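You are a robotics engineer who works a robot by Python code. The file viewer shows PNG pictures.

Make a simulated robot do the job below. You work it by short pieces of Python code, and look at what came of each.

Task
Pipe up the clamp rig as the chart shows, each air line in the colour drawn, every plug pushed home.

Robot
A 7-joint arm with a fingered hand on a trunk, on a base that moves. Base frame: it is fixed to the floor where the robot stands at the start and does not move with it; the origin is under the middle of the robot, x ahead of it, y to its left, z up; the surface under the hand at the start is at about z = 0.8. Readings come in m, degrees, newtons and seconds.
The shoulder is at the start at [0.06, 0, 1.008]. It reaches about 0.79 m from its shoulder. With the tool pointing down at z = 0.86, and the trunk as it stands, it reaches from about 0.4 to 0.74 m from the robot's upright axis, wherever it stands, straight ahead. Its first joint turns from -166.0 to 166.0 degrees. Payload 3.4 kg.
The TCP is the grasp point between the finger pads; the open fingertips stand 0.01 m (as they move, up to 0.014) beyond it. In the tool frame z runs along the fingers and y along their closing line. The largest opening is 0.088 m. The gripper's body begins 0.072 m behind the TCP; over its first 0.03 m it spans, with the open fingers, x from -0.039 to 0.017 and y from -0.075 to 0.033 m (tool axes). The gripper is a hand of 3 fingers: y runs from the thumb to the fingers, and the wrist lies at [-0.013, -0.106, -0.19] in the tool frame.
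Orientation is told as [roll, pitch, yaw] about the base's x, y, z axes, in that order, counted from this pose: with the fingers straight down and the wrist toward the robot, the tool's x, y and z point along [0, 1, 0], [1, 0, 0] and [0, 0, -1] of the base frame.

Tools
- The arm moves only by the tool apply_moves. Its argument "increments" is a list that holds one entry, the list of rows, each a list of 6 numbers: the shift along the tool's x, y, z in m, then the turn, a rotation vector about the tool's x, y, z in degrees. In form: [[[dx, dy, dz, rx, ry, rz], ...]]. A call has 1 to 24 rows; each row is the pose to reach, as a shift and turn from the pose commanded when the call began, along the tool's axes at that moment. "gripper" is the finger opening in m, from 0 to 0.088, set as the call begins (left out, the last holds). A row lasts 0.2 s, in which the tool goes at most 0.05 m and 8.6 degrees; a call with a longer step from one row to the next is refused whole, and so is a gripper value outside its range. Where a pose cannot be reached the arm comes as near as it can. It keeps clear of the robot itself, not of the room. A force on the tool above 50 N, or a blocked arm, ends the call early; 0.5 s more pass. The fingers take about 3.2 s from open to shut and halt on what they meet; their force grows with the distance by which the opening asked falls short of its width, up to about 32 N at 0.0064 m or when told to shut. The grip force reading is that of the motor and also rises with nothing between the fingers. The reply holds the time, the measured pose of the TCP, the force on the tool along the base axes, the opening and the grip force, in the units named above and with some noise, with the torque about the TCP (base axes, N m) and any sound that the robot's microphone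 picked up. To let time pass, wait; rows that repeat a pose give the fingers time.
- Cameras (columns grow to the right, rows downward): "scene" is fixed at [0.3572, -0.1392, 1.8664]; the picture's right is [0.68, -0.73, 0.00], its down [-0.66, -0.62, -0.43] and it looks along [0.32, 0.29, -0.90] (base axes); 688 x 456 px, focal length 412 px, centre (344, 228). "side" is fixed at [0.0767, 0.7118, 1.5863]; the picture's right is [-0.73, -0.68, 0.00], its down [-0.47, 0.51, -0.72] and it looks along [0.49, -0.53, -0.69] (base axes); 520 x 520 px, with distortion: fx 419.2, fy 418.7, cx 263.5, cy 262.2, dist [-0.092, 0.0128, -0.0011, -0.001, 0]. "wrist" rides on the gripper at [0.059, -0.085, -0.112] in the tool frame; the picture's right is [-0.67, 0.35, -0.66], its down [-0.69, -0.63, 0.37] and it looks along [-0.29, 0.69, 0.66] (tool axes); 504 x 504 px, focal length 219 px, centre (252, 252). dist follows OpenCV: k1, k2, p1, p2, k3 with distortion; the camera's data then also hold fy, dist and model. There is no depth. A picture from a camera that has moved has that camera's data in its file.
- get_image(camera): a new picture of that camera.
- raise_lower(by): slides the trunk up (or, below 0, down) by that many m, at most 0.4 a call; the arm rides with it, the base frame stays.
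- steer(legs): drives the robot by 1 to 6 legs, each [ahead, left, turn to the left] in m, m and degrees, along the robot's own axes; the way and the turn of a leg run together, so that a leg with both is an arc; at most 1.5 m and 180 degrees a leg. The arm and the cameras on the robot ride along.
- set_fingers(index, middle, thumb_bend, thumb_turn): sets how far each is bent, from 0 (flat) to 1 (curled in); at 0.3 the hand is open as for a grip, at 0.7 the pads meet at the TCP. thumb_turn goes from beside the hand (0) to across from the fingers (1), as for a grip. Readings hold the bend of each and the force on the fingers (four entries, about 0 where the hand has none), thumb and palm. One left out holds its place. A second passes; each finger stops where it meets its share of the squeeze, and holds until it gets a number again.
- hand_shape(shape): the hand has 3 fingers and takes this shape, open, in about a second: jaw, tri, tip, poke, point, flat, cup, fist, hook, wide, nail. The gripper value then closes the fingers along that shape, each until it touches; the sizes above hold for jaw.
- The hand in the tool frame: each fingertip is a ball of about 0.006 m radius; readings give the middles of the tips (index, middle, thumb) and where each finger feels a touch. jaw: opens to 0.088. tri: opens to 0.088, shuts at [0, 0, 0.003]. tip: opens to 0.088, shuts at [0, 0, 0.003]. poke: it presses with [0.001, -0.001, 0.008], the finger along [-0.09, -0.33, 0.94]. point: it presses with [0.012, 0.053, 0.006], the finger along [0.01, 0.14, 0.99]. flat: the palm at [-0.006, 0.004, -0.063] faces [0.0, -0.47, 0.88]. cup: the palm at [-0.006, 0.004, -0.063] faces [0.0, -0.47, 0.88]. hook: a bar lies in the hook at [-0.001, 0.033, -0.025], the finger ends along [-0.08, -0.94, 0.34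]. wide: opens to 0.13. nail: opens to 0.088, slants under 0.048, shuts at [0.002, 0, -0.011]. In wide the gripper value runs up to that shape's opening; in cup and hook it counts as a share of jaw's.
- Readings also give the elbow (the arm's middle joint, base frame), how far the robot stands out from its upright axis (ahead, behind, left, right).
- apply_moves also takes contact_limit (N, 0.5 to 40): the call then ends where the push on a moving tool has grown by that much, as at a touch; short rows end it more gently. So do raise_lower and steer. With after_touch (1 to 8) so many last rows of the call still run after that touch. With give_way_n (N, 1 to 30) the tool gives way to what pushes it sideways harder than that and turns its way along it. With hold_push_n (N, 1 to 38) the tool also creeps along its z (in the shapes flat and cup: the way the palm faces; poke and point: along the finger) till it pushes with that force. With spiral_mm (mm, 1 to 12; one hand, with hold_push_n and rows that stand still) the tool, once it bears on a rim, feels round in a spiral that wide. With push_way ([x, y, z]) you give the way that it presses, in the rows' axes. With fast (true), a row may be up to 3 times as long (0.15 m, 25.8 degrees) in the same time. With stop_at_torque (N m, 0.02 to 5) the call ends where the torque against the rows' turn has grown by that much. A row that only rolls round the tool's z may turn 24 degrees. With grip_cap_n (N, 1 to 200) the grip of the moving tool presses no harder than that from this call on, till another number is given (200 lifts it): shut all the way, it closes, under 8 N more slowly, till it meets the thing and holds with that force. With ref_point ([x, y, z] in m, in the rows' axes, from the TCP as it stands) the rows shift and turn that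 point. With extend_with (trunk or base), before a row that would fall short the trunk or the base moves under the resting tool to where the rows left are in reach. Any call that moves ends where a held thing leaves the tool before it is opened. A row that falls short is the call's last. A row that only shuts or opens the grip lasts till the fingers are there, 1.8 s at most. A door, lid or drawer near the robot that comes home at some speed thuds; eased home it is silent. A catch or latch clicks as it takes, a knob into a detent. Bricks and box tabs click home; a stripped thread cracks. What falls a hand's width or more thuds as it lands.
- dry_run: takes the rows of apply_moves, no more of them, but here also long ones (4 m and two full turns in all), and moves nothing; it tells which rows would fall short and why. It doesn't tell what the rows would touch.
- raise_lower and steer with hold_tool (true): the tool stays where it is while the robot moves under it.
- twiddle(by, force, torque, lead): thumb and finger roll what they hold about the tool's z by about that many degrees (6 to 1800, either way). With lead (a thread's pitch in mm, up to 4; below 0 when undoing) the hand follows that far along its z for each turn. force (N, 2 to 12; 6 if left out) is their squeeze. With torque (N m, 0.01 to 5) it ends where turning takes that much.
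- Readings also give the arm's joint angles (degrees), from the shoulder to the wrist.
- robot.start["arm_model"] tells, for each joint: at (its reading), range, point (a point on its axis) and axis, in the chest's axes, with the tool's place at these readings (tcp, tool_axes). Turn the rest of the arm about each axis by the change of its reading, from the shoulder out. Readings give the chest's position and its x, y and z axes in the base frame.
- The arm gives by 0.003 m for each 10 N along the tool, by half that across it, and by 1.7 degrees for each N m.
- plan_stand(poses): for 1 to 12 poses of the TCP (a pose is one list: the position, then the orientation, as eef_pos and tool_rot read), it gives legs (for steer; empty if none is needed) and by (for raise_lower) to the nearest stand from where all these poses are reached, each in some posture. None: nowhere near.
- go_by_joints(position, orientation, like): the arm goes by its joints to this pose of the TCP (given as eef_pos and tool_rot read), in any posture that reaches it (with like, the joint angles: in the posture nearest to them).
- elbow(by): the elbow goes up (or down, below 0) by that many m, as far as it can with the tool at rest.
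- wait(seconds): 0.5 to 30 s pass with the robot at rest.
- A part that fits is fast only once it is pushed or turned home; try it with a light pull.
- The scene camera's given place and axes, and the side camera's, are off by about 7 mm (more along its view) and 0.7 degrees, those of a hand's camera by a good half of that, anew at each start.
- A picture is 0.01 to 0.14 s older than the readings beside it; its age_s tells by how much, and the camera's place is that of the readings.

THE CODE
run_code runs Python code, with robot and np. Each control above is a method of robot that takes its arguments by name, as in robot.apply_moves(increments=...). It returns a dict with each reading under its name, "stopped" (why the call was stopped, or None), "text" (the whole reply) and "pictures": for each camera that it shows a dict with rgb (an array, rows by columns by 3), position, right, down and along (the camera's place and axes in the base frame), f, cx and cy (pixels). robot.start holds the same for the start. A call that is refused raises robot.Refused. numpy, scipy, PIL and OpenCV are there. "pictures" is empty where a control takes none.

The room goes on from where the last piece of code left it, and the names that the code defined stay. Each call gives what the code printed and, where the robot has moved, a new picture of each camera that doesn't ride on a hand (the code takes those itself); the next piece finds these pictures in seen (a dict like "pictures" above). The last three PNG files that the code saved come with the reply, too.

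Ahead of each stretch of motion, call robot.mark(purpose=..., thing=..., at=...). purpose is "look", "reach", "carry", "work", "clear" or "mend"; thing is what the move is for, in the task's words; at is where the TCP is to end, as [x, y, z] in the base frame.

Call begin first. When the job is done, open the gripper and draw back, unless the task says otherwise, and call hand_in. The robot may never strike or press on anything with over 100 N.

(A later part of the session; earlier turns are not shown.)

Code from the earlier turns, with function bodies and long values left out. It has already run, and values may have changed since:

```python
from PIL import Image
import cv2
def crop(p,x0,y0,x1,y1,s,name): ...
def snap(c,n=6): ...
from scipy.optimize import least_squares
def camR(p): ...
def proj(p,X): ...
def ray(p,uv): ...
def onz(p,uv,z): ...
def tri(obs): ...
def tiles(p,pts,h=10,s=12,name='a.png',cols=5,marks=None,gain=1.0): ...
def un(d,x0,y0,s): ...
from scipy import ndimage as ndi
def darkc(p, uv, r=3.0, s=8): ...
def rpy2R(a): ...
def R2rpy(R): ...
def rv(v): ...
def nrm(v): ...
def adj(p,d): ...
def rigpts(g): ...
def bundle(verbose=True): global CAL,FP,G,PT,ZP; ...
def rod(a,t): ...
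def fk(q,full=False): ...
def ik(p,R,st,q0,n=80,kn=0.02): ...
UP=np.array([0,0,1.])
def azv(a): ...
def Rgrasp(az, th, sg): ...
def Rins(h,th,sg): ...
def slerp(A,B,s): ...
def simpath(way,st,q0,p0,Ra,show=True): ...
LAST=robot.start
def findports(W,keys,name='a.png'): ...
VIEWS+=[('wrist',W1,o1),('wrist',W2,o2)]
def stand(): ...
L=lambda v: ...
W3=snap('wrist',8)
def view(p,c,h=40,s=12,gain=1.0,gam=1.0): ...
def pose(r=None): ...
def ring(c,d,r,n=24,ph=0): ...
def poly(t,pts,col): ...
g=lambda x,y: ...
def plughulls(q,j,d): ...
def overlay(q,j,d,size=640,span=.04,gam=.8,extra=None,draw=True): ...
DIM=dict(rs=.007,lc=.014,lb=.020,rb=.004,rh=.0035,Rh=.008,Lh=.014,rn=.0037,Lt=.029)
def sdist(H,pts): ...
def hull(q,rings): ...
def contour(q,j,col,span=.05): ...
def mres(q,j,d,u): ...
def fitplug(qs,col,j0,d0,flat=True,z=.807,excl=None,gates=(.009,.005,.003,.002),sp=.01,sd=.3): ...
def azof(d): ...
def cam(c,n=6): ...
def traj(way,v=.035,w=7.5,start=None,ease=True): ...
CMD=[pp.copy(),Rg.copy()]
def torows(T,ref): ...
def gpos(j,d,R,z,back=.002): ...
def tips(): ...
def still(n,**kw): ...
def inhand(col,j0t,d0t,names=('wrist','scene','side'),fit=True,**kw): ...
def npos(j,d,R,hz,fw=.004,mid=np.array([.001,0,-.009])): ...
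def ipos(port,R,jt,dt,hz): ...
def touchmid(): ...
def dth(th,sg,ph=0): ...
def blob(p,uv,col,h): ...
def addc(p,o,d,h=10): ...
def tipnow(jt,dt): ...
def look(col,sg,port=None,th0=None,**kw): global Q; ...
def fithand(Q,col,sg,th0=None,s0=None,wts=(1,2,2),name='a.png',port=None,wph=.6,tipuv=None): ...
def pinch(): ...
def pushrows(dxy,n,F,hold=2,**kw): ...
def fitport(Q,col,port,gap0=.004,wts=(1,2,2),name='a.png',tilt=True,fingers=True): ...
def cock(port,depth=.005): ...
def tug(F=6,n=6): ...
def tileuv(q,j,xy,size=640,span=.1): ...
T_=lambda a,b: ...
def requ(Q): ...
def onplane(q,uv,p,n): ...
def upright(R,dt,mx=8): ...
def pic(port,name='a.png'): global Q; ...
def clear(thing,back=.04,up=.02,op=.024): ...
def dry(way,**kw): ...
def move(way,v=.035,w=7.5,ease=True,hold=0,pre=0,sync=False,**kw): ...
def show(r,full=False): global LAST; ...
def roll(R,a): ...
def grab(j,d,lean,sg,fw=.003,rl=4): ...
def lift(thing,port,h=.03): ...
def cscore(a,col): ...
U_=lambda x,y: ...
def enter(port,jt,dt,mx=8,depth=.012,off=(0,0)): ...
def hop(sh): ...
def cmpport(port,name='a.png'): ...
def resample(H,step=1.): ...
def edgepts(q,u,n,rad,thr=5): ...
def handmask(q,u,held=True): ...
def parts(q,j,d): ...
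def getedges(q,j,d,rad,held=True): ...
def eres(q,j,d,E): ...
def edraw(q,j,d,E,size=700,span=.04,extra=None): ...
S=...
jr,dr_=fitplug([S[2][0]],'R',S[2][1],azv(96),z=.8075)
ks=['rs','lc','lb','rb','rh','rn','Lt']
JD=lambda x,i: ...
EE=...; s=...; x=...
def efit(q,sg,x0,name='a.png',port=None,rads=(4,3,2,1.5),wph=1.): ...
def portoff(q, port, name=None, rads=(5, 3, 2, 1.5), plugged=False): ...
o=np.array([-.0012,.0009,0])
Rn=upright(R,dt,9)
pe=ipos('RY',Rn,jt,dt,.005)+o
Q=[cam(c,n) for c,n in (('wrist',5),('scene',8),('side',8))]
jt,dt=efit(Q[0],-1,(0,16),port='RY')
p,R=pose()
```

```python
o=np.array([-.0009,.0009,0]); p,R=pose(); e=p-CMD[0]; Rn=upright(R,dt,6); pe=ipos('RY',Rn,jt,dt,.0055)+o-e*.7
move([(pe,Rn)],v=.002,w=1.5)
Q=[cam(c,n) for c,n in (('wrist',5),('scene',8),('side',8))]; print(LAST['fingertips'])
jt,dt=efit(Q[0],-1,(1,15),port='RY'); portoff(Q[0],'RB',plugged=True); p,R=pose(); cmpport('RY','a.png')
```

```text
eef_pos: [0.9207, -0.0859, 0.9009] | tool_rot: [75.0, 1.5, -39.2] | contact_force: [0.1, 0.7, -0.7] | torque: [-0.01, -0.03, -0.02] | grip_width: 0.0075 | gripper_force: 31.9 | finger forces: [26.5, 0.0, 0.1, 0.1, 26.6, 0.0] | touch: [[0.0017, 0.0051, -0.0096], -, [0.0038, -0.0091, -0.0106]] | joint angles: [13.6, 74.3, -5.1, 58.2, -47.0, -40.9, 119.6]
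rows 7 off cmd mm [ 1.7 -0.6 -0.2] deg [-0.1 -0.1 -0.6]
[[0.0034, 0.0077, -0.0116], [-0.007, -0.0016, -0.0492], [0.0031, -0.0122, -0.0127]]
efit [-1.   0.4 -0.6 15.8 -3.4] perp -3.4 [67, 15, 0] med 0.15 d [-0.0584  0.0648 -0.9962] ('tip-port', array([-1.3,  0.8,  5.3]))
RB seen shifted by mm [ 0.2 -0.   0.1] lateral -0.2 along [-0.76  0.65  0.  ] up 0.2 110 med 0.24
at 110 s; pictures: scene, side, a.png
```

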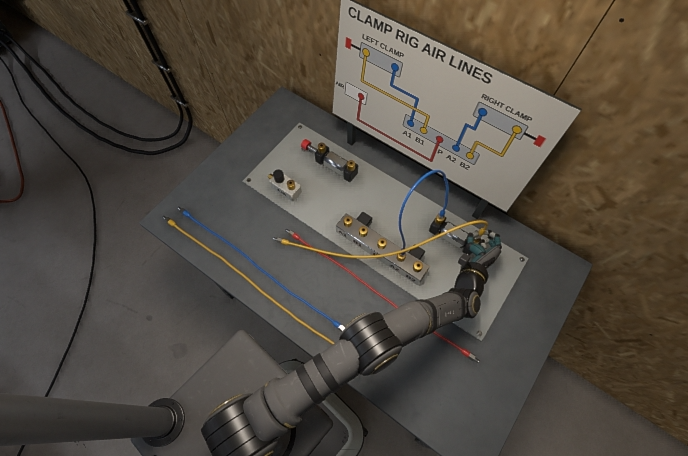

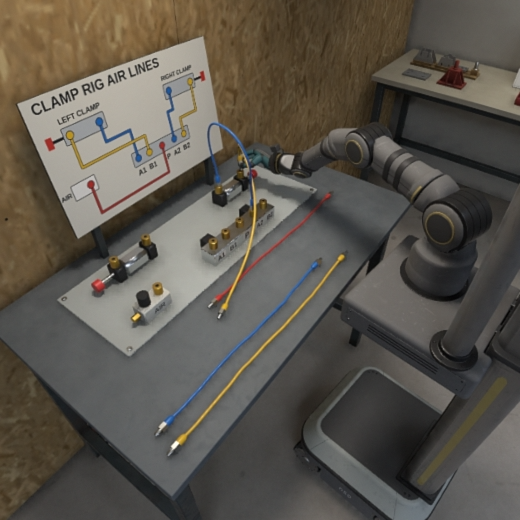

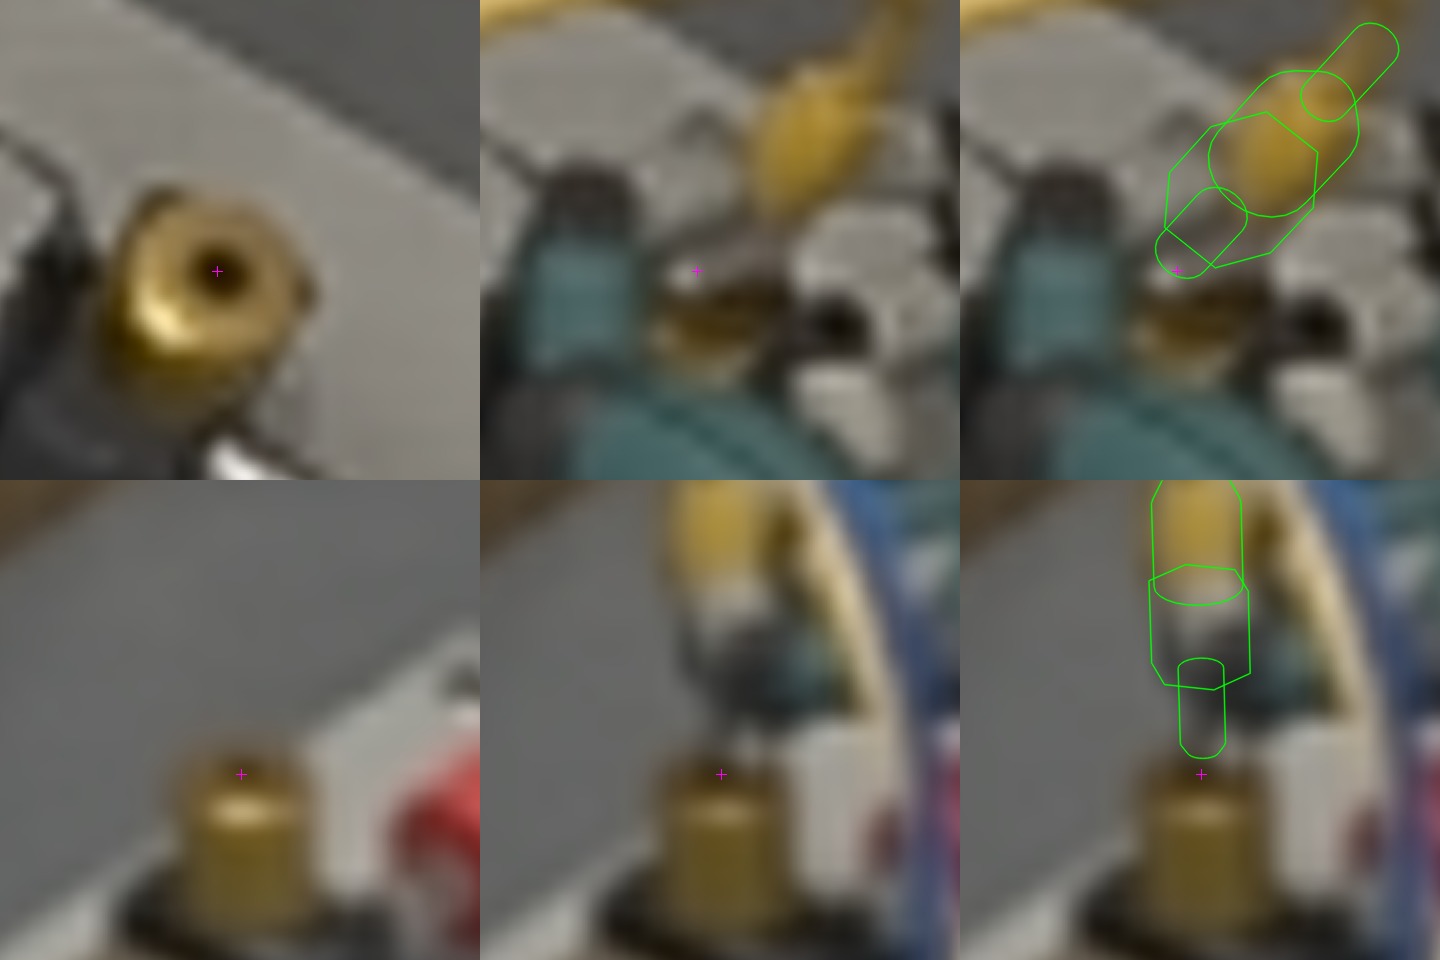

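```python
c,Rc=CMD; sh=np.array([.0012,-.0005,0])
move([(c+sh-UP*.003,Rc),(c+sh-UP*.015,Rc)],v=.0018,ease=False,contact_limit=5); pic('RY')
jt,dt=efit(Q[0],-1,(1,15),port='RY',name=None); portoff(Q[0],'RB',plugged=True)
```

```text
eef_pos: [0.9213, -0.0866, 0.8914] | tool_rot: [75.0, 1.5, -39.2] | contact_force: [0.2, 0.2, -1.6] | torque: [0.0, -0.05, 0.01] | grip_width: 0.0074 | gripper_force: 31.4 | finger forces: [27.7, 0.0, 0.0, 0.1, 27.2, 0.0] | touch: [[0.0006, 0.0045, -0.0102], -, [0.003, -0.0091, -0.0109]] | joint angles: [13.8, 76.1, -5.0, 56.5, -47.0, -40.8, 119.6] | stopped in row 9: the force on the tool changed by as much as was asked; the commanded pose now lies on the ro
rows 9 off cmd mm [0. 0. 0.] deg [0. 0. 0.]
tip-port [-0.7  0.1 -4.2] pinch-port [ 1.  -2.1 24.5] [[0.003, 0.0089, -0.0111], [-0.007, -0.0016, -0.0492], [0.0029, -0.0121, -0.0122]]
socket moment [-0.013 -0.031  0.011] move top toward [-0.031  0.013  0.   ]
efit [ 0.4  0.  -1.2 12.3 -6.4] perp -6.0 [71, 16, 0] med 0.14 d [-0.1364  0.0497 -0.9894] ('tip-port', array([-2. ,  0.2, -3.2]))
RB seen shifted by mm [1.3 0.1 1.4] lateral -0.9 along [-0.76  0.64  0.  ] up 1.7 115 med 0.24
at 112 s; pictures: scene, side, a.png
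```

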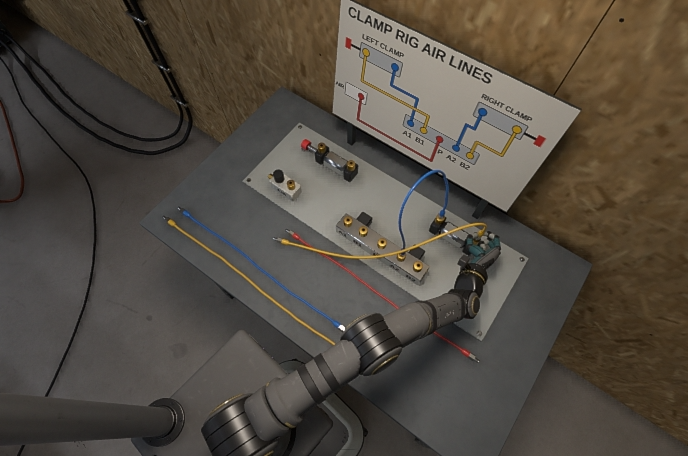

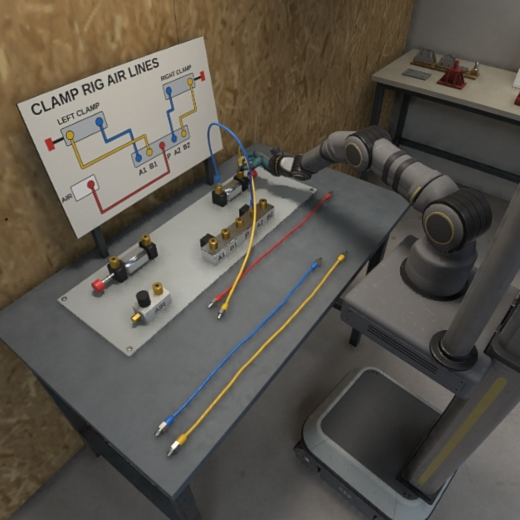

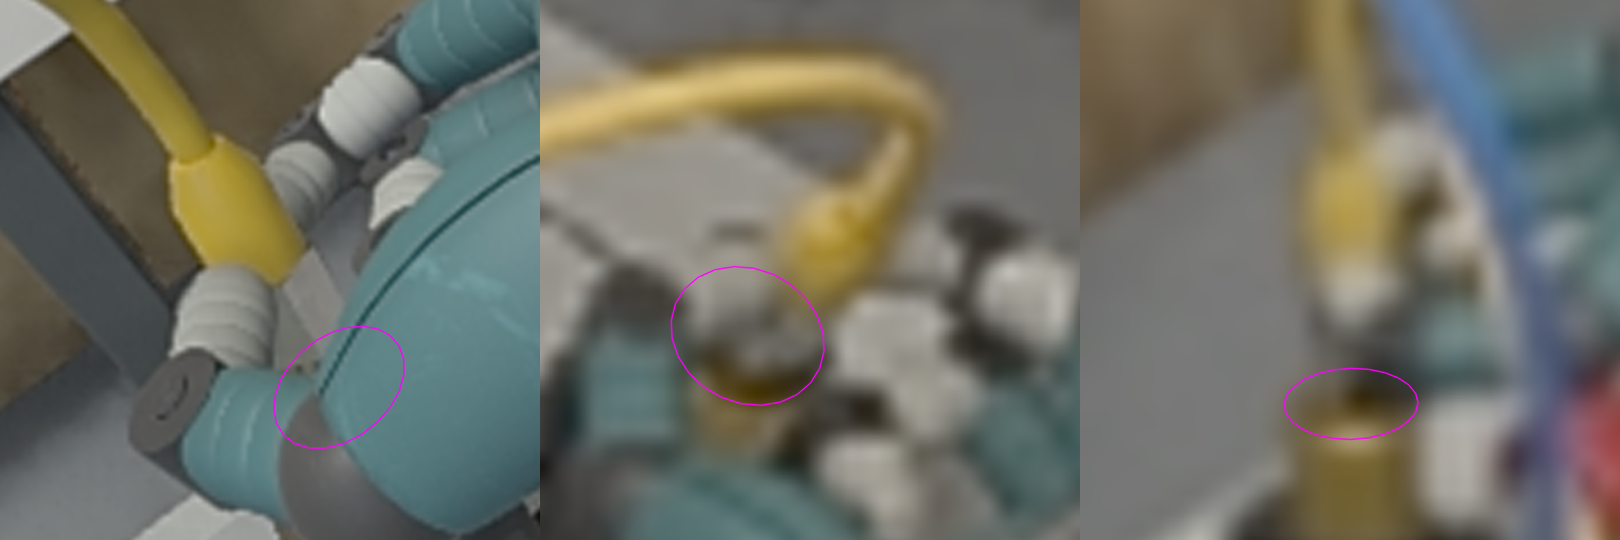

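```python
def home(port,sh=(0,0),F=20):
    r=pushrows(np.array(sh)*1e-3,3,F,hold=6); snapd='snap' in r['text']; print('pinch-port',((pinch()-PT[port])*1000).round(1),LAST['fingertips']); cock(port); return snapd
ok=home('RY',(-2.8,2.2)); pic('RY')
```

```text
eef_pos: [0.9196, -0.0847, 0.8812] | tool_rot: [75.3, 0.9, -38.9] | contact_force: [5.7, -1.2, 17.9] | mean force: [5.15, -1.86, 13.52] | torque: [-0.19, 0.01, 0.02] | grip_width: 0.0073 | gripper_force: 32.1 | finger forces: [33.8, 0.0, 0.0, 0.0, 28.5, 0.0] | touch: [[0.0006, 0.0047, -0.0088], -, [0.0031, -0.0087, -0.0109]] | joint angles: [13.9, 78.6, -4.6, 54.6, -46.0, -41.5, 118.1] | heard: snap
pinch-port [-0.7 -0.3 14.3] [[0.003, 0.0089, -0.0111], [-0.007, -0.0016, -0.0492], [0.0029, -0.0121, -0.0122]]
socket moment [-0.06  -0.028 -0.029] move top toward [-0.028  0.06   0.   ]
tip-port [ -3.4   1.9 -13.5] pinch-port [-0.7 -0.3 14.3] [[0.003, 0.0089, -0.0111], [-0.007, -0.0016, -0.0492], [0.0029, -0.0121, -0.0122]]
socket moment [-0.06  -0.028 -0.029] move top toward [-0.028  0.06   0.   ]
at 114 s; pictures: scene, side, a.png
```

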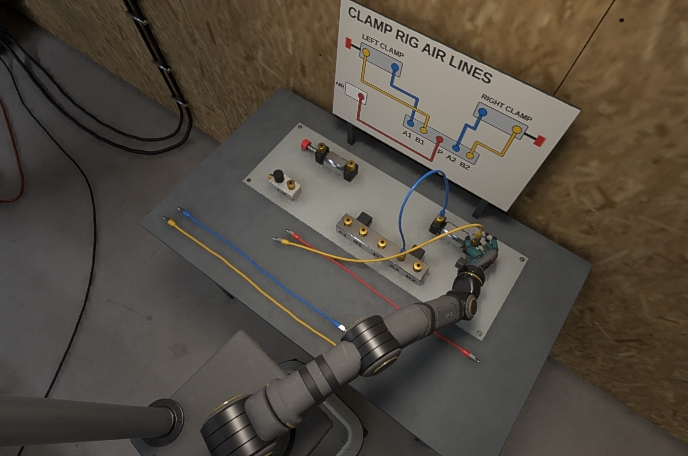

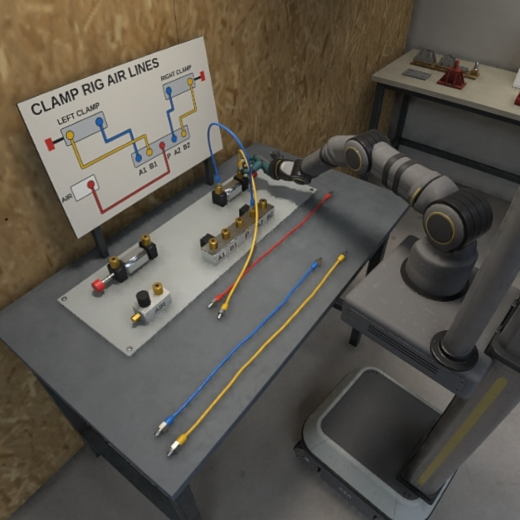

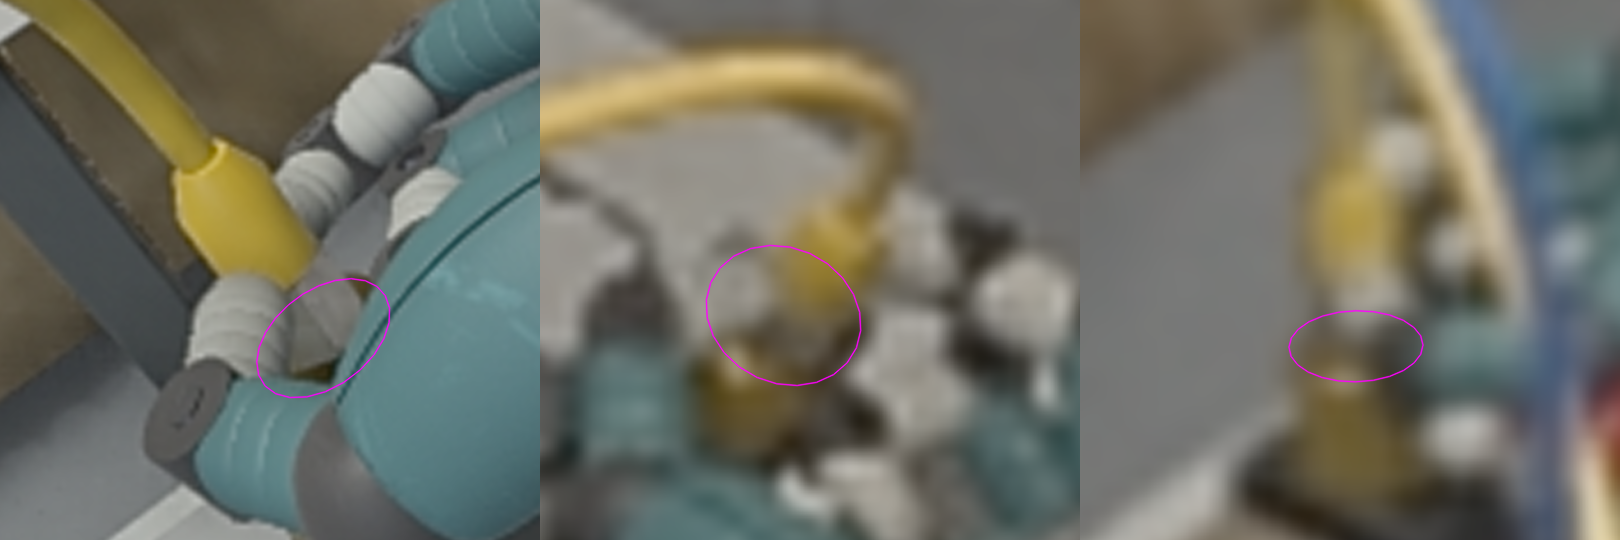

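```python
r=tug(5,6)
if r['contact_force'][2]<-2.5: clear('yellow plug in the right clamp')
Q=[cam(c,6) for c in ('wrist','scene','side')]
jf=onz(Q[2],(223,311),.807); df=nrm(onz(Q[2],(218,319),.807)-jf)
jf,df=fitplug(Q[1:],'Y',jf,df,z=.8075)
Image.fromarray(np.hstack([overlay(q,jf,df,640,span=.1) for q in Q[1:]])).save('b.png'); crop(Q[0],0,150,354,504,2.5,'a.png')
```

```text
eef_pos: [0.9185, -0.0841, 0.8862] | tool_rot: [75.0, 1.7, -39.0] | contact_force: [-0.3, 0.0, -7.9] | mean force: [2.62, -0.76, -1.87] | torque: [0.07, -0.07, -0.01] | grip_width: 0.0056 | gripper_force: 31.7 | finger forces: [26.8, 0.0, 0.0, 0.0, 27.6, 0.1] | touch: [[0.0006, 0.0059, -0.0094], -, [0.0009, -0.0074, -0.0125]] | joint angles: [13.9, 76.3, -4.4, 57.4, -46.3, -41.3, 118.2]
pinch rose mm 3.443675769079224
eef_pos: [0.8933, -0.1146, 0.9076] | tool_rot: [74.9, 1.7, -39.1] | contact_force: [0.1, 0.2, -1.1] | torque: [0.01, 0.03, -0.02] | grip_width: 0.0248 | gripper_force: 0.0 | finger forces: [0.0, 0.1, 0.0, 0.1, 0.0, 0.0] | joint angles: [17.1, 69.3, -5.6, 66.9, -48.9, -45.7, 118.7]
rows 6 off cmd mm [-0.3  0.8  1.4] deg [-0.1  0.1 -0.1]
fit [0.5779 0.3004 0.8075] az 118.0 el 0.0 n [22, 27] rms 0.48
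at 119 s; pictures: scene, side, b.png, a.png
```

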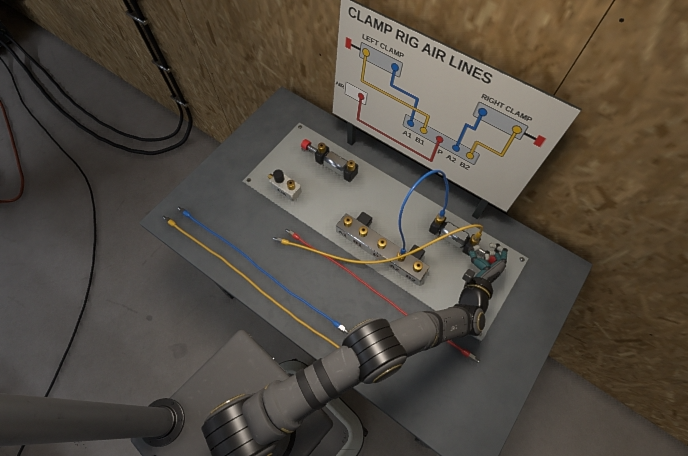

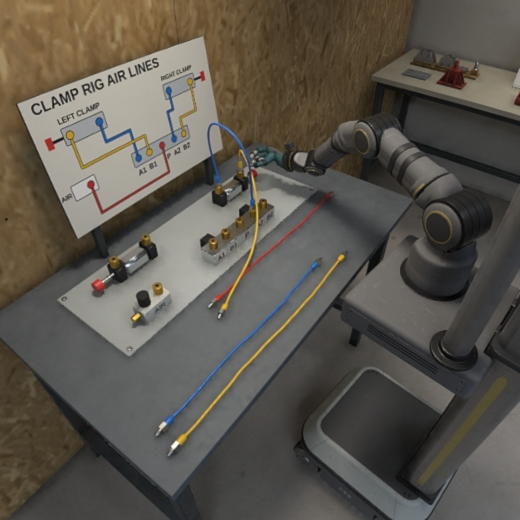

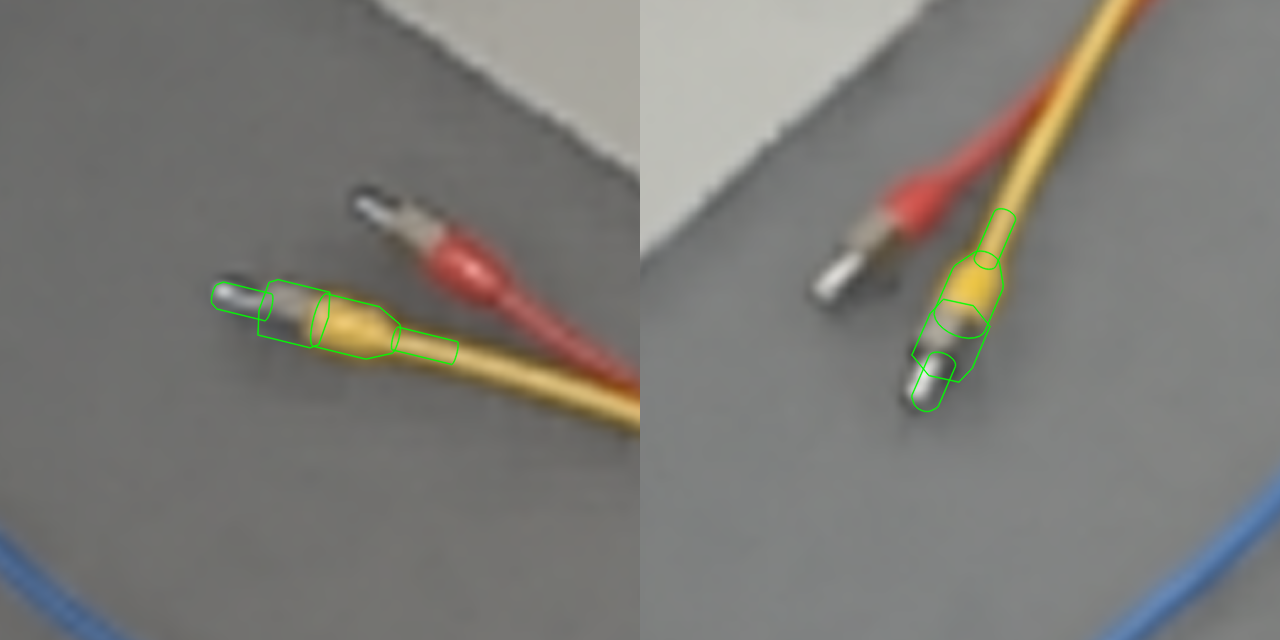

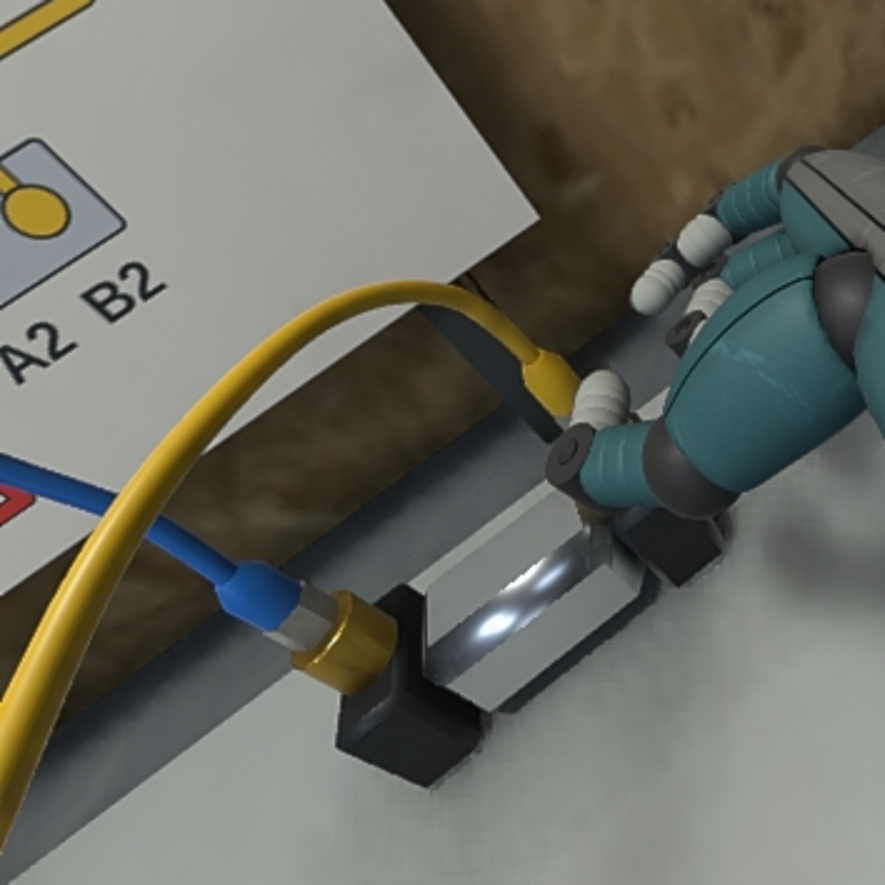

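```python
def eflat(q,j,az,el=0,sel=3,name='a.png'):
    def un_(x):
        d=nrm(azv(x[2])+UP*np.tan(np.radians(x[3]))); return np.r_[x[:2]*1e-3,.8075-min(d[2],0)*.014],d
    best=None
    for off in ((0,0),(2,0),(-2,0),(0,2.5),(0,-2.5)):
        x=np.r_[j[:2]*1e3+off,az,el]
        for rad in (5,3,2,1.5):
            E=getedges(q,*un_(x),rad)
            s=least_squares(lambda x:np.r_[eres(q,*un_(x),E),np.repeat((x[3]-el)/sel*.3,9),(x[:2]-j[:2]*1e3)/5,(x[2]-az)/8],x,loss='soft_l1',f_scale=.3); x=s.x
        sc=(abs(s.fun)<.5).sum()
        if best is None or sc>best[0]: best=(sc,x,E,s)
    _,x,E,s=best; print('eflat',x.round(1),[len(e) for e in E],'med %.2f'%np.median(abs(s.fun)))
    Image.fromarray(edraw(q,*un_(x),E,700,.05)).save(name); return un_(x)
Rg=roll(Rgrasp(118,5,1),3); ft=np.array(LAST['fingertips']); MID=(ft[0]+ft[2])/2; print(ft); p0,Ra=CMD; ph=npos(jf,df,Rg,.022,fw=.005,mid=MID)
robot.mark(purpose='reach',thing='free plug of the yellow air line',at=L(npos(jf,df,Rg,.008,mid=MID)))
way=[((.81,-.15,.955),slerp(Ra,Rg,.25)),((.67,-.03,.95),slerp(Ra,Rg,.65)),(ph+[.005,-.08,.055],slerp(Ra,Rg,.96)),(ph,Rg)]
move(way,sync=True)
q=cam('wrist'); j,d=eflat(q,jf,118,-6)
```

```text
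[[ 0.0018  0.0182 -0.0102]
 [-0.007  -0.0037 -0.0392]
 [ 0.0014 -0.0185 -0.0104]]
eef_pos: [0.5738, 0.3026, 0.8078] | tool_rot: [4.8, -2.8, 28.1] | contact_force: [-0.6, 0.0, 0.4] | torque: [-0.01, 0.01, 0.01] | grip_width: 0.0248 | gripper_force: 0.1 | finger forces: [0.0, 0.0, 0.0, 0.0, 0.0, 0.0] | joint angles: [-58.9, 42.2, -16.7, 115.4, -2.8, -15.3, 26.7]
rows 22 off cmd mm [-2.7 -1.9 -3.8] deg [-0.3  0.1  0.1]
eflat [575.4 302.5 112.8  -4.8] [30, 0, 30] med 0.24
at 124 s; pictures: scene, side, a.png
```

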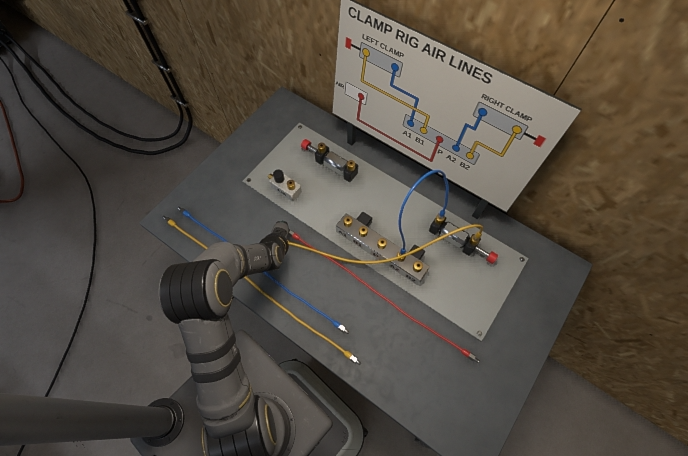

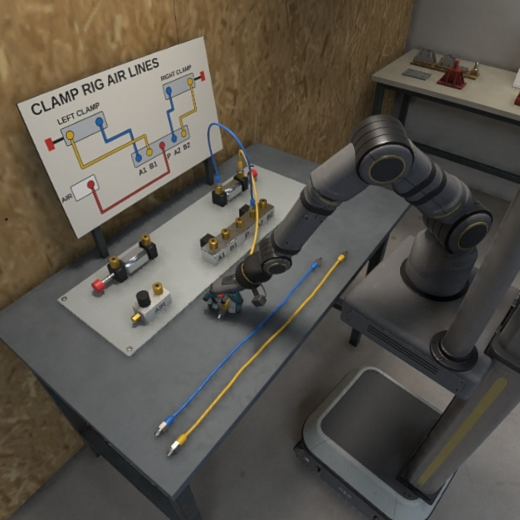

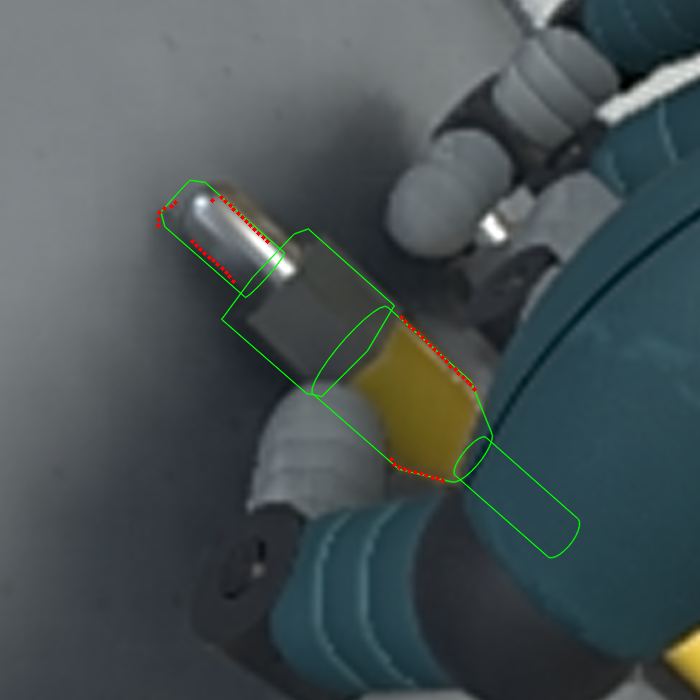

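```python
j=np.array([.5765,.3008,.808]); d=azv(114)
grab(j,d,5,1,fw=.005,rl=2)
if LAST['grip_width']>.008: lift('yellow air line plug to port B2','B2')
q=cam('wrist'); jt,dt=efit(q,1,(4,10))
```

```text
eef_pos: [0.5753, 0.3049, 0.7965] | tool_rot: [5.2, -2.1, 24.2] | contact_force: [-1.0, -0.6, -0.1] | torque: [0.03, -0.01, 0.01] | grip_width: 0.0245 | gripper_force: 0.1 | finger forces: [0.0, 0.0, 0.1, 0.0, 0.1, 0.0] | joint angles: [-61.9, 45.4, -18.8, 113.2, 2.4, -14.3, 27.8] | stopped in row 7: the force on the tool changed by as much as was asked; the commanded pose now lies on the ro
rows 7 off cmd mm [0. 0. 0.] deg [0. 0. 0.]
[[0.5912 0.313  0.8075]
 [0.5579 0.2976 0.8063]]
eef_pos: [0.576, 0.3053, 0.7948] | tool_rot: [5.2, -2.1, 24.2] | contact_force: [-0.9, -1.0, 3.3] | mean force: [-0.85, -0.58, 3.83] | torque: [-0.03, 0.03, -0.03] | grip_width: 0.0115 | gripper_force: 4.5 | finger forces: [4.1, 0.0, 0.1, 0.0, 7.2, 0.0] | touch: [[0.002, 0.0065, -0.0106], -, [0.0002, -0.0114, -0.0087]] | joint angles: [-61.8, 45.7, -18.7, 113.1, 2.4, -14.5, 27.8]
[[0.0017, 0.0109, -0.0096], [-0.0079, -0.0028, -0.0472], [0.0021, -0.014, -0.0114]] [[0.5853 0.3104 0.8049]
 [0.5624 0.3004 0.8058]]
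eef_pos: [0.5756, 0.3043, 0.8252] | tool_rot: [5.2, -2.1, 24.2] | contact_force: [0.0, -0.1, -0.5] | torque: [-0.02, 0.03, 0.01] | grip_width: 0.0 | gripper_force: 32.2 | finger forces: [0.0, 3.5, 0.0, 0.0, 0.0, 0.0] | touch: [-, [-0.0067, 0.0017, -0.0265], -] | joint angles: [-62.7, 40.1, -19.8, 115.2, 2.1, -11.1, 26.7]
rows 7 off cmd mm [-0.4 -1.   0.4] deg [ 0. -0.  0.]
[[0.0033, 0.0013, -0.0126], [-0.0073, -0.0021, -0.0501], [0.0039, -0.0046, -0.0127]]
efit [ 5.1  0.2 -0.1  7.   5.6] perp -0.0 [0, 0, 17] med 0.34 d [-0.317   0.948  -0.0279]
at 130 s; pictures: scene, side, a.png
```

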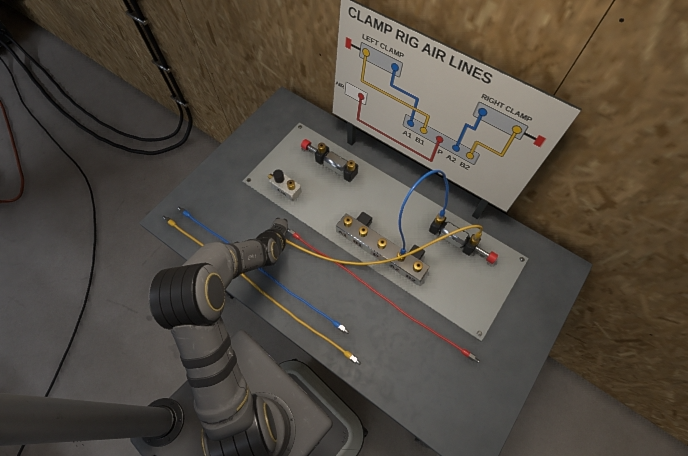

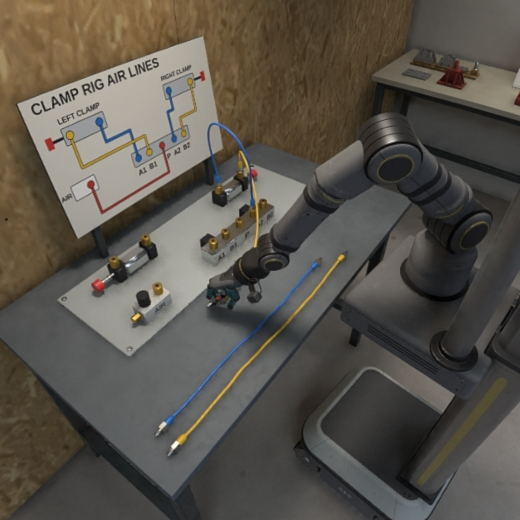

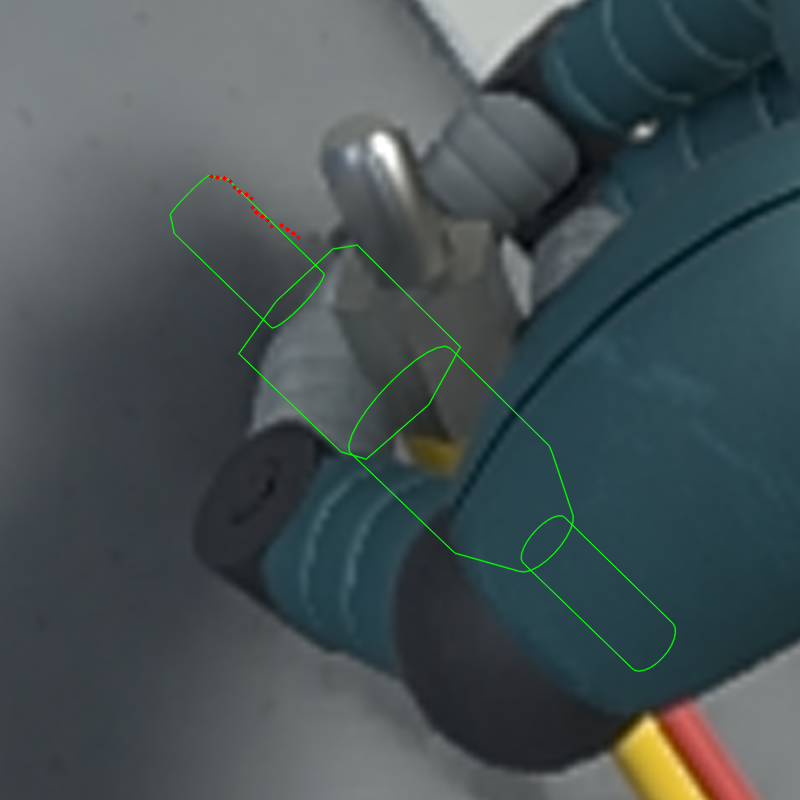

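```python
robot.mark(purpose='mend',thing='free plug of the yellow air line',at=L(CMD[0]-UP*.028))
c,Rc=CMD; dz=pinch()[2]-.8085
move([(c-UP*dz,Rc)],v=.007,contact_limit=4)
still(2,gripper=.024); print(tips()[[0,2]],LAST['fingertips'])
q=cam('wrist'); j1,d1=eflat(q,j,114,-5)
```

```text
eef_pos: [0.5762, 0.3046, 0.7947] | tool_rot: [5.1, -2.1, 24.2] | contact_force: [0.7, -1.1, 0.5] | torque: [-0.03, -0.03, 0.02] | grip_width: 0.0 | gripper_force: 32.4 | finger forces: [0.1, 5.6, 0.1, 0.0, 0.0, 0.0] | touch: [-, [-0.0057, -0.0007, -0.0281], -] | joint angles: [-61.6, 45.7, -18.5, 113.1, 2.8, -14.5, 27.2]
rows 7 off cmd mm [ 0.2 -0.7 -0.5] deg [-0.1 -0.  -0. ]
eef_pos: [0.5756, 0.3046, 0.7959] | tool_rot: [5.0, -2.0, 24.3] | contact_force: [-1.7, 1.1, 2.5] | mean force: [0.19, 0.56, 2.19] | torque: [-0.05, 0.06, 0.01] | grip_width: 0.0269 | gripper_force: 0.1 | finger forces: [0.0, 0.1, 0.0, 0.1, 3.6, 0.1] | touch: [-, -, [-0.0024, -0.0229, -0.0061]] | joint angles: [-61.6, 45.5, -18.5, 113.1, 2.8, -14.2, 27.2]
[[0.5919 0.3124 0.8061]
 [0.5562 0.2965 0.8071]] [[0.0012, 0.0184, -0.0095], [-0.0087, -0.0034, -0.039], [0.0016, -0.0206, -0.0118]]
eflat [572.7 298.4 111.   -4.8] [13, 0, 46] med 0.31
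at 134 s; pictures: scene, side, a.png
```

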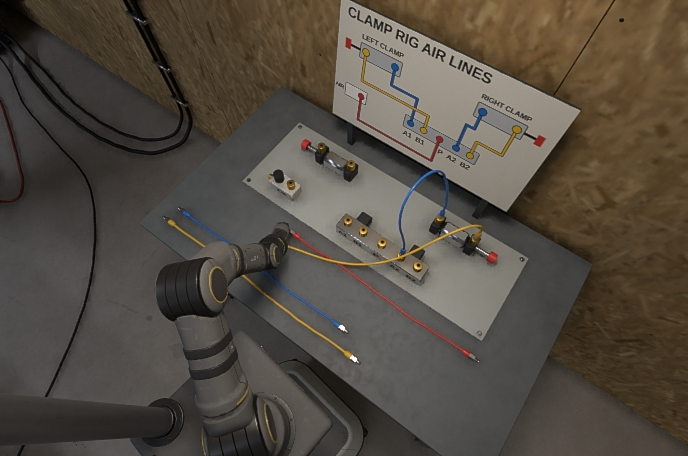

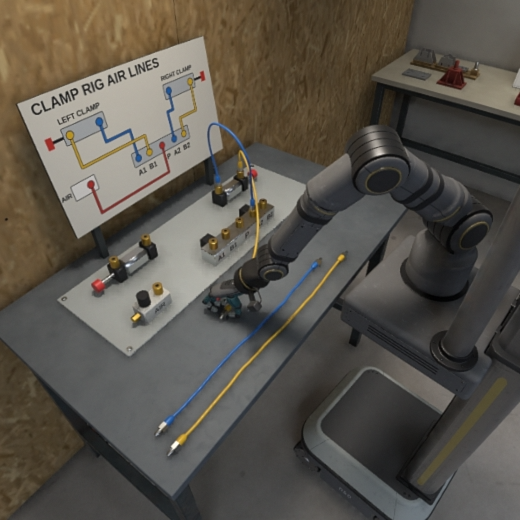

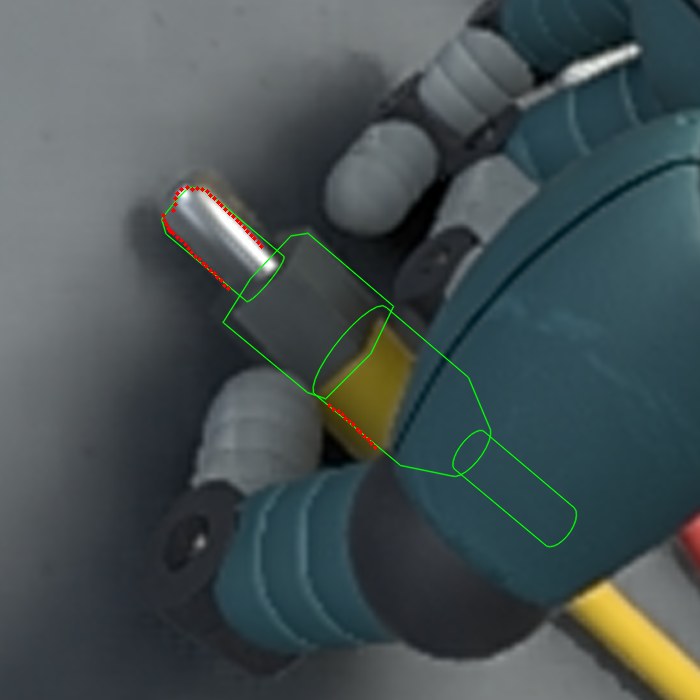

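```python
j=np.array([.573,.2985,.808]); d=azv(108); ft=np.array(LAST['fingertips']); mid=(ft[0]+ft[2])/2
Rg=roll(Rgrasp(109,5,1),3); move([(npos(j,d,Rg,.0082,fw=.0045,mid=mid),Rg)],v=.0015,w=2.5,ease=False)
r=still(3,gripper=0.0,grip_cap_n=5); print(r['fingertips'],tips()[[0,2]])
q=cam('wrist'); jt,dt=efit(q,1,(4,8))
```

```text
eef_pos: [0.5737, 0.302, 0.7968] | tool_rot: [4.9, -3.0, 18.7] | contact_force: [0.4, 0.4, 0.6] | torque: [0.0, 0.03, -0.01] | grip_width: 0.0244 | gripper_force: 0.0 | finger forces: [0.1, 0.0, 0.0, 0.1, 0.1, 0.0] | joint angles: [-69.5, 46.7, -24.7, 114.3, 11.9, -13.7, 28.2]
rows 3 off cmd mm [ 0.4 -0.9 -0.7] deg [-0.1 -0.  -0.3]
eef_pos: [0.5727, 0.3022, 0.7962] | tool_rot: [4.9, -3.0, 18.7] | contact_force: [0.7, 0.4, 0.2] | mean force: [0.14, -0.21, -0.15] | torque: [0.01, -0.01, 0.01] | grip_width: 0.0131 | gripper_force: 5.1 | finger forces: [3.6, 0.1, 0.0, 0.1, 3.7, 0.0] | touch: [[0.002, 0.0063, -0.0113], -, [0.0017, -0.0092, -0.0124]] | joint angles: [-69.7, 46.8, -24.8, 114.2, 12.0, -13.6, 28.2]
[[0.0019, 0.0107, -0.0105], [-0.0068, -0.0027, -0.046], [0.0023, -0.0146, -0.012]] [[0.582  0.3064 0.8074]
 [0.5579 0.2985 0.8076]]
efit [ 3.8  1.1 -1.5 21.  14.1] perp 14.3 [33, 0, 44] med 0.35 d [-0.0555  0.965  -0.2564]
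at 137 s; pictures: scene, side, a.png
```

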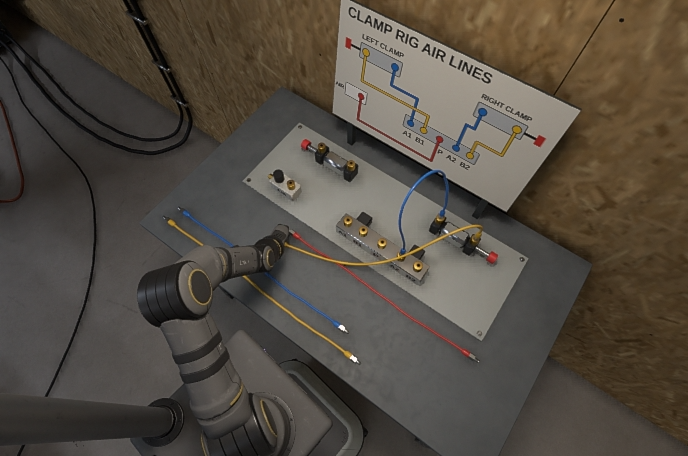

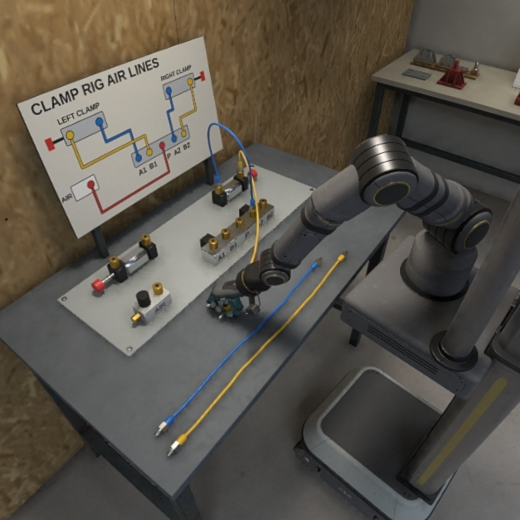

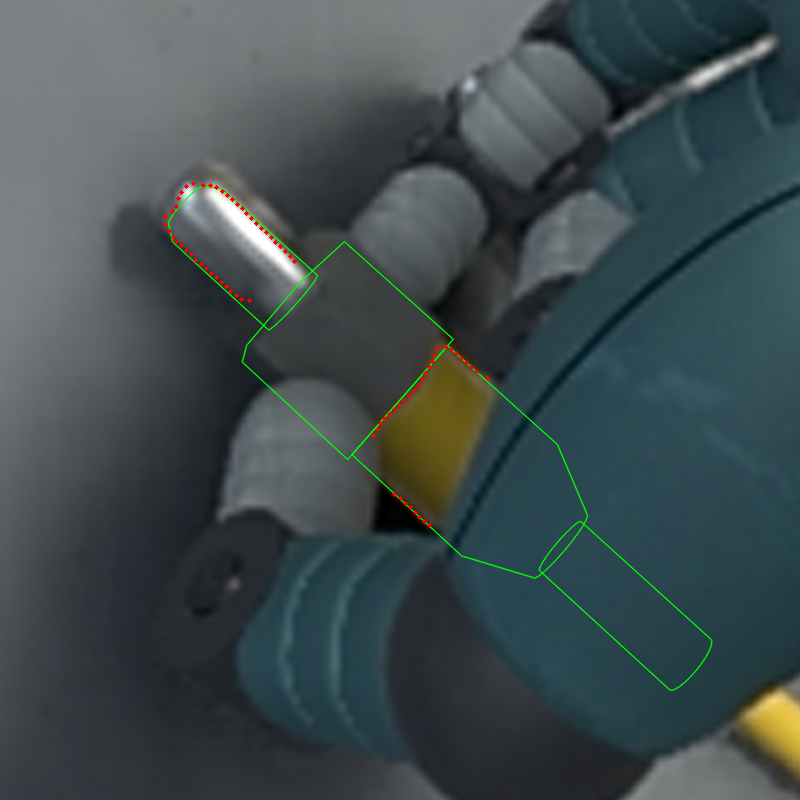

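```python
def lift(thing,port,h=.03,cap=22):
    robot.mark(purpose='carry',thing=thing,at=L(PT[port]+[0,0,.01]))
    move([(CMD[0]+[0,0,h],CMD[1])],v=.008,grip_cap_n=cap,gripper=0.0,pre=1); print(LAST['fingertips'])
def nominal(sg,th,s_):
    ft=np.array(LAST['fingertips']); m=(ft[0]+ft[2])/2; dt=dth(th,sg); return m-dt*s_*1e-3,dt
lift('yellow air line plug to port B2','B2')
jt,dt=nominal(1,8,4); q=cam('wrist'); p,R=pose(); Image.fromarray(overlay(q,p+R@jt,R@dt,700,span=.045)).save('a.png')
```

```text
eef_pos: [0.5735, 0.3025, 0.827] | tool_rot: [4.9, -3.0, 18.7] | contact_force: [-0.7, 0.6, -0.5] | torque: [0.02, 0.02, 0.01] | grip_width: 0.0092 | gripper_force: 21.7 | finger forces: [17.0, 0.1, 0.0, 0.0, 17.0, 0.1] | touch: [[0.0027, 0.0069, -0.01], -, [0.0017, -0.0085, -0.0131]] | joint angles: [-71.6, 41.3, -27.1, 116.2, 11.9, -10.1, 26.7]
rows 7 off cmd mm [ 0.2 -0.4 -0.5] deg [-0.1 -0.  -0.3]
[[0.0029, 0.0087, -0.0089], [-0.0067, -0.0019, -0.0492], [0.0023, -0.0106, -0.0133]]
at 138 s; pictures: scene, side, a.png
```

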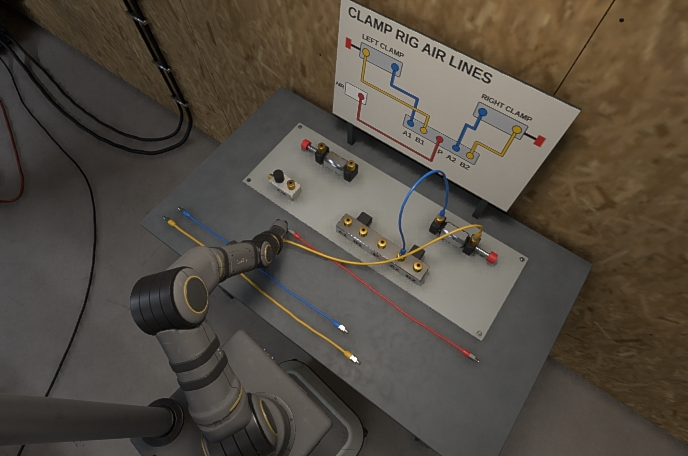

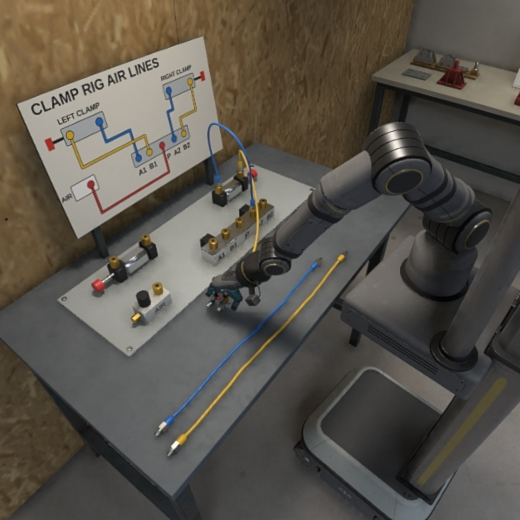

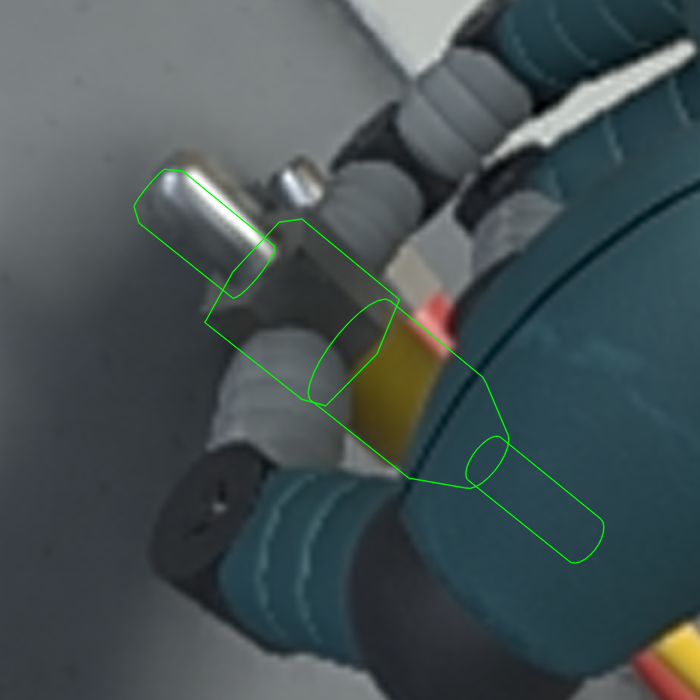

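```python
jt,dt=nominal(1,5,4.5)
Ri=Rins(10,7,1); p0,Ra=CMD; pe=ipos('B2',Ri,jt,dt,.016)
way=[(p0+[.015,-.06,.06],slerp(Ra,Ri,.18)),((.665,.05,.945),slerp(Ra,Ri,.65)),(pe+[-.02,.004,.022],slerp(Ra,Ri,.96)),(pe,Ri)]
print(dry(way+[(pe-UP*.035,Ri)]))
move(way,v=.03,w=6.5); print(LAST['fingertips'])
def insp(port,span=.055):
    global Q,p,R
    Q=[cam(c,6) for c in ('wrist','scene','side')]; p,R=pose(); ex=[ring(PT[port],UP,.0112)]
    Image.fromarray(np.hstack([overlay(Q[0],p+R@jt,R@dt,900,span=span,gam=.7,extra=ex),np.vstack([overlay(q,p+R@jt,R@dt,450,span=.05,extra=ex) for q in Q[1:]])])).save('a.png')
    print('tip-port',((tipnow(jt,dt)-PT[port])*1000).round(1),'d',R@dt)
insp('B2'); portoff(Q[0],'B2','b.png')
```

```text
True
eef_pos: [0.7651, -0.0226, 0.9099] | tool_rot: [-83.1, 0.0, 100.0] | contact_force: [0.2, -0.4, 0.0] | torque: [-0.01, 0.01, 0.04] | grip_width: 0.0098 | gripper_force: 21.2 | finger forces: [17.8, 0.0, 0.0, 0.1, 17.7, 0.0] | touch: [[0.003, 0.0066, -0.0101], -, [0.0028, -0.0072, -0.0134]] | joint angles: [-24.5, 76.6, -54.6, 100.5, -29.6, -107.0, -36.8]
rows 20 off cmd mm [-0.1  1.4  0.3] deg [ 0.  -0.1 -0. ]
[[0.0034, 0.0087, -0.0113], [-0.0067, -0.0019, -0.0492], [0.0027, -0.012, -0.0118]]
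tip-port [-0.   1.4 16.3] d [-0.0327 -0.0058 -0.9995]
B2 seen shifted by mm [-0.7  0.7 -1.9] lateral 1.0 along [-0.73  0.68  0.  ] up -1.9 150 med 0.25
at 143 s; pictures: scene, side, a.png, b.png
```

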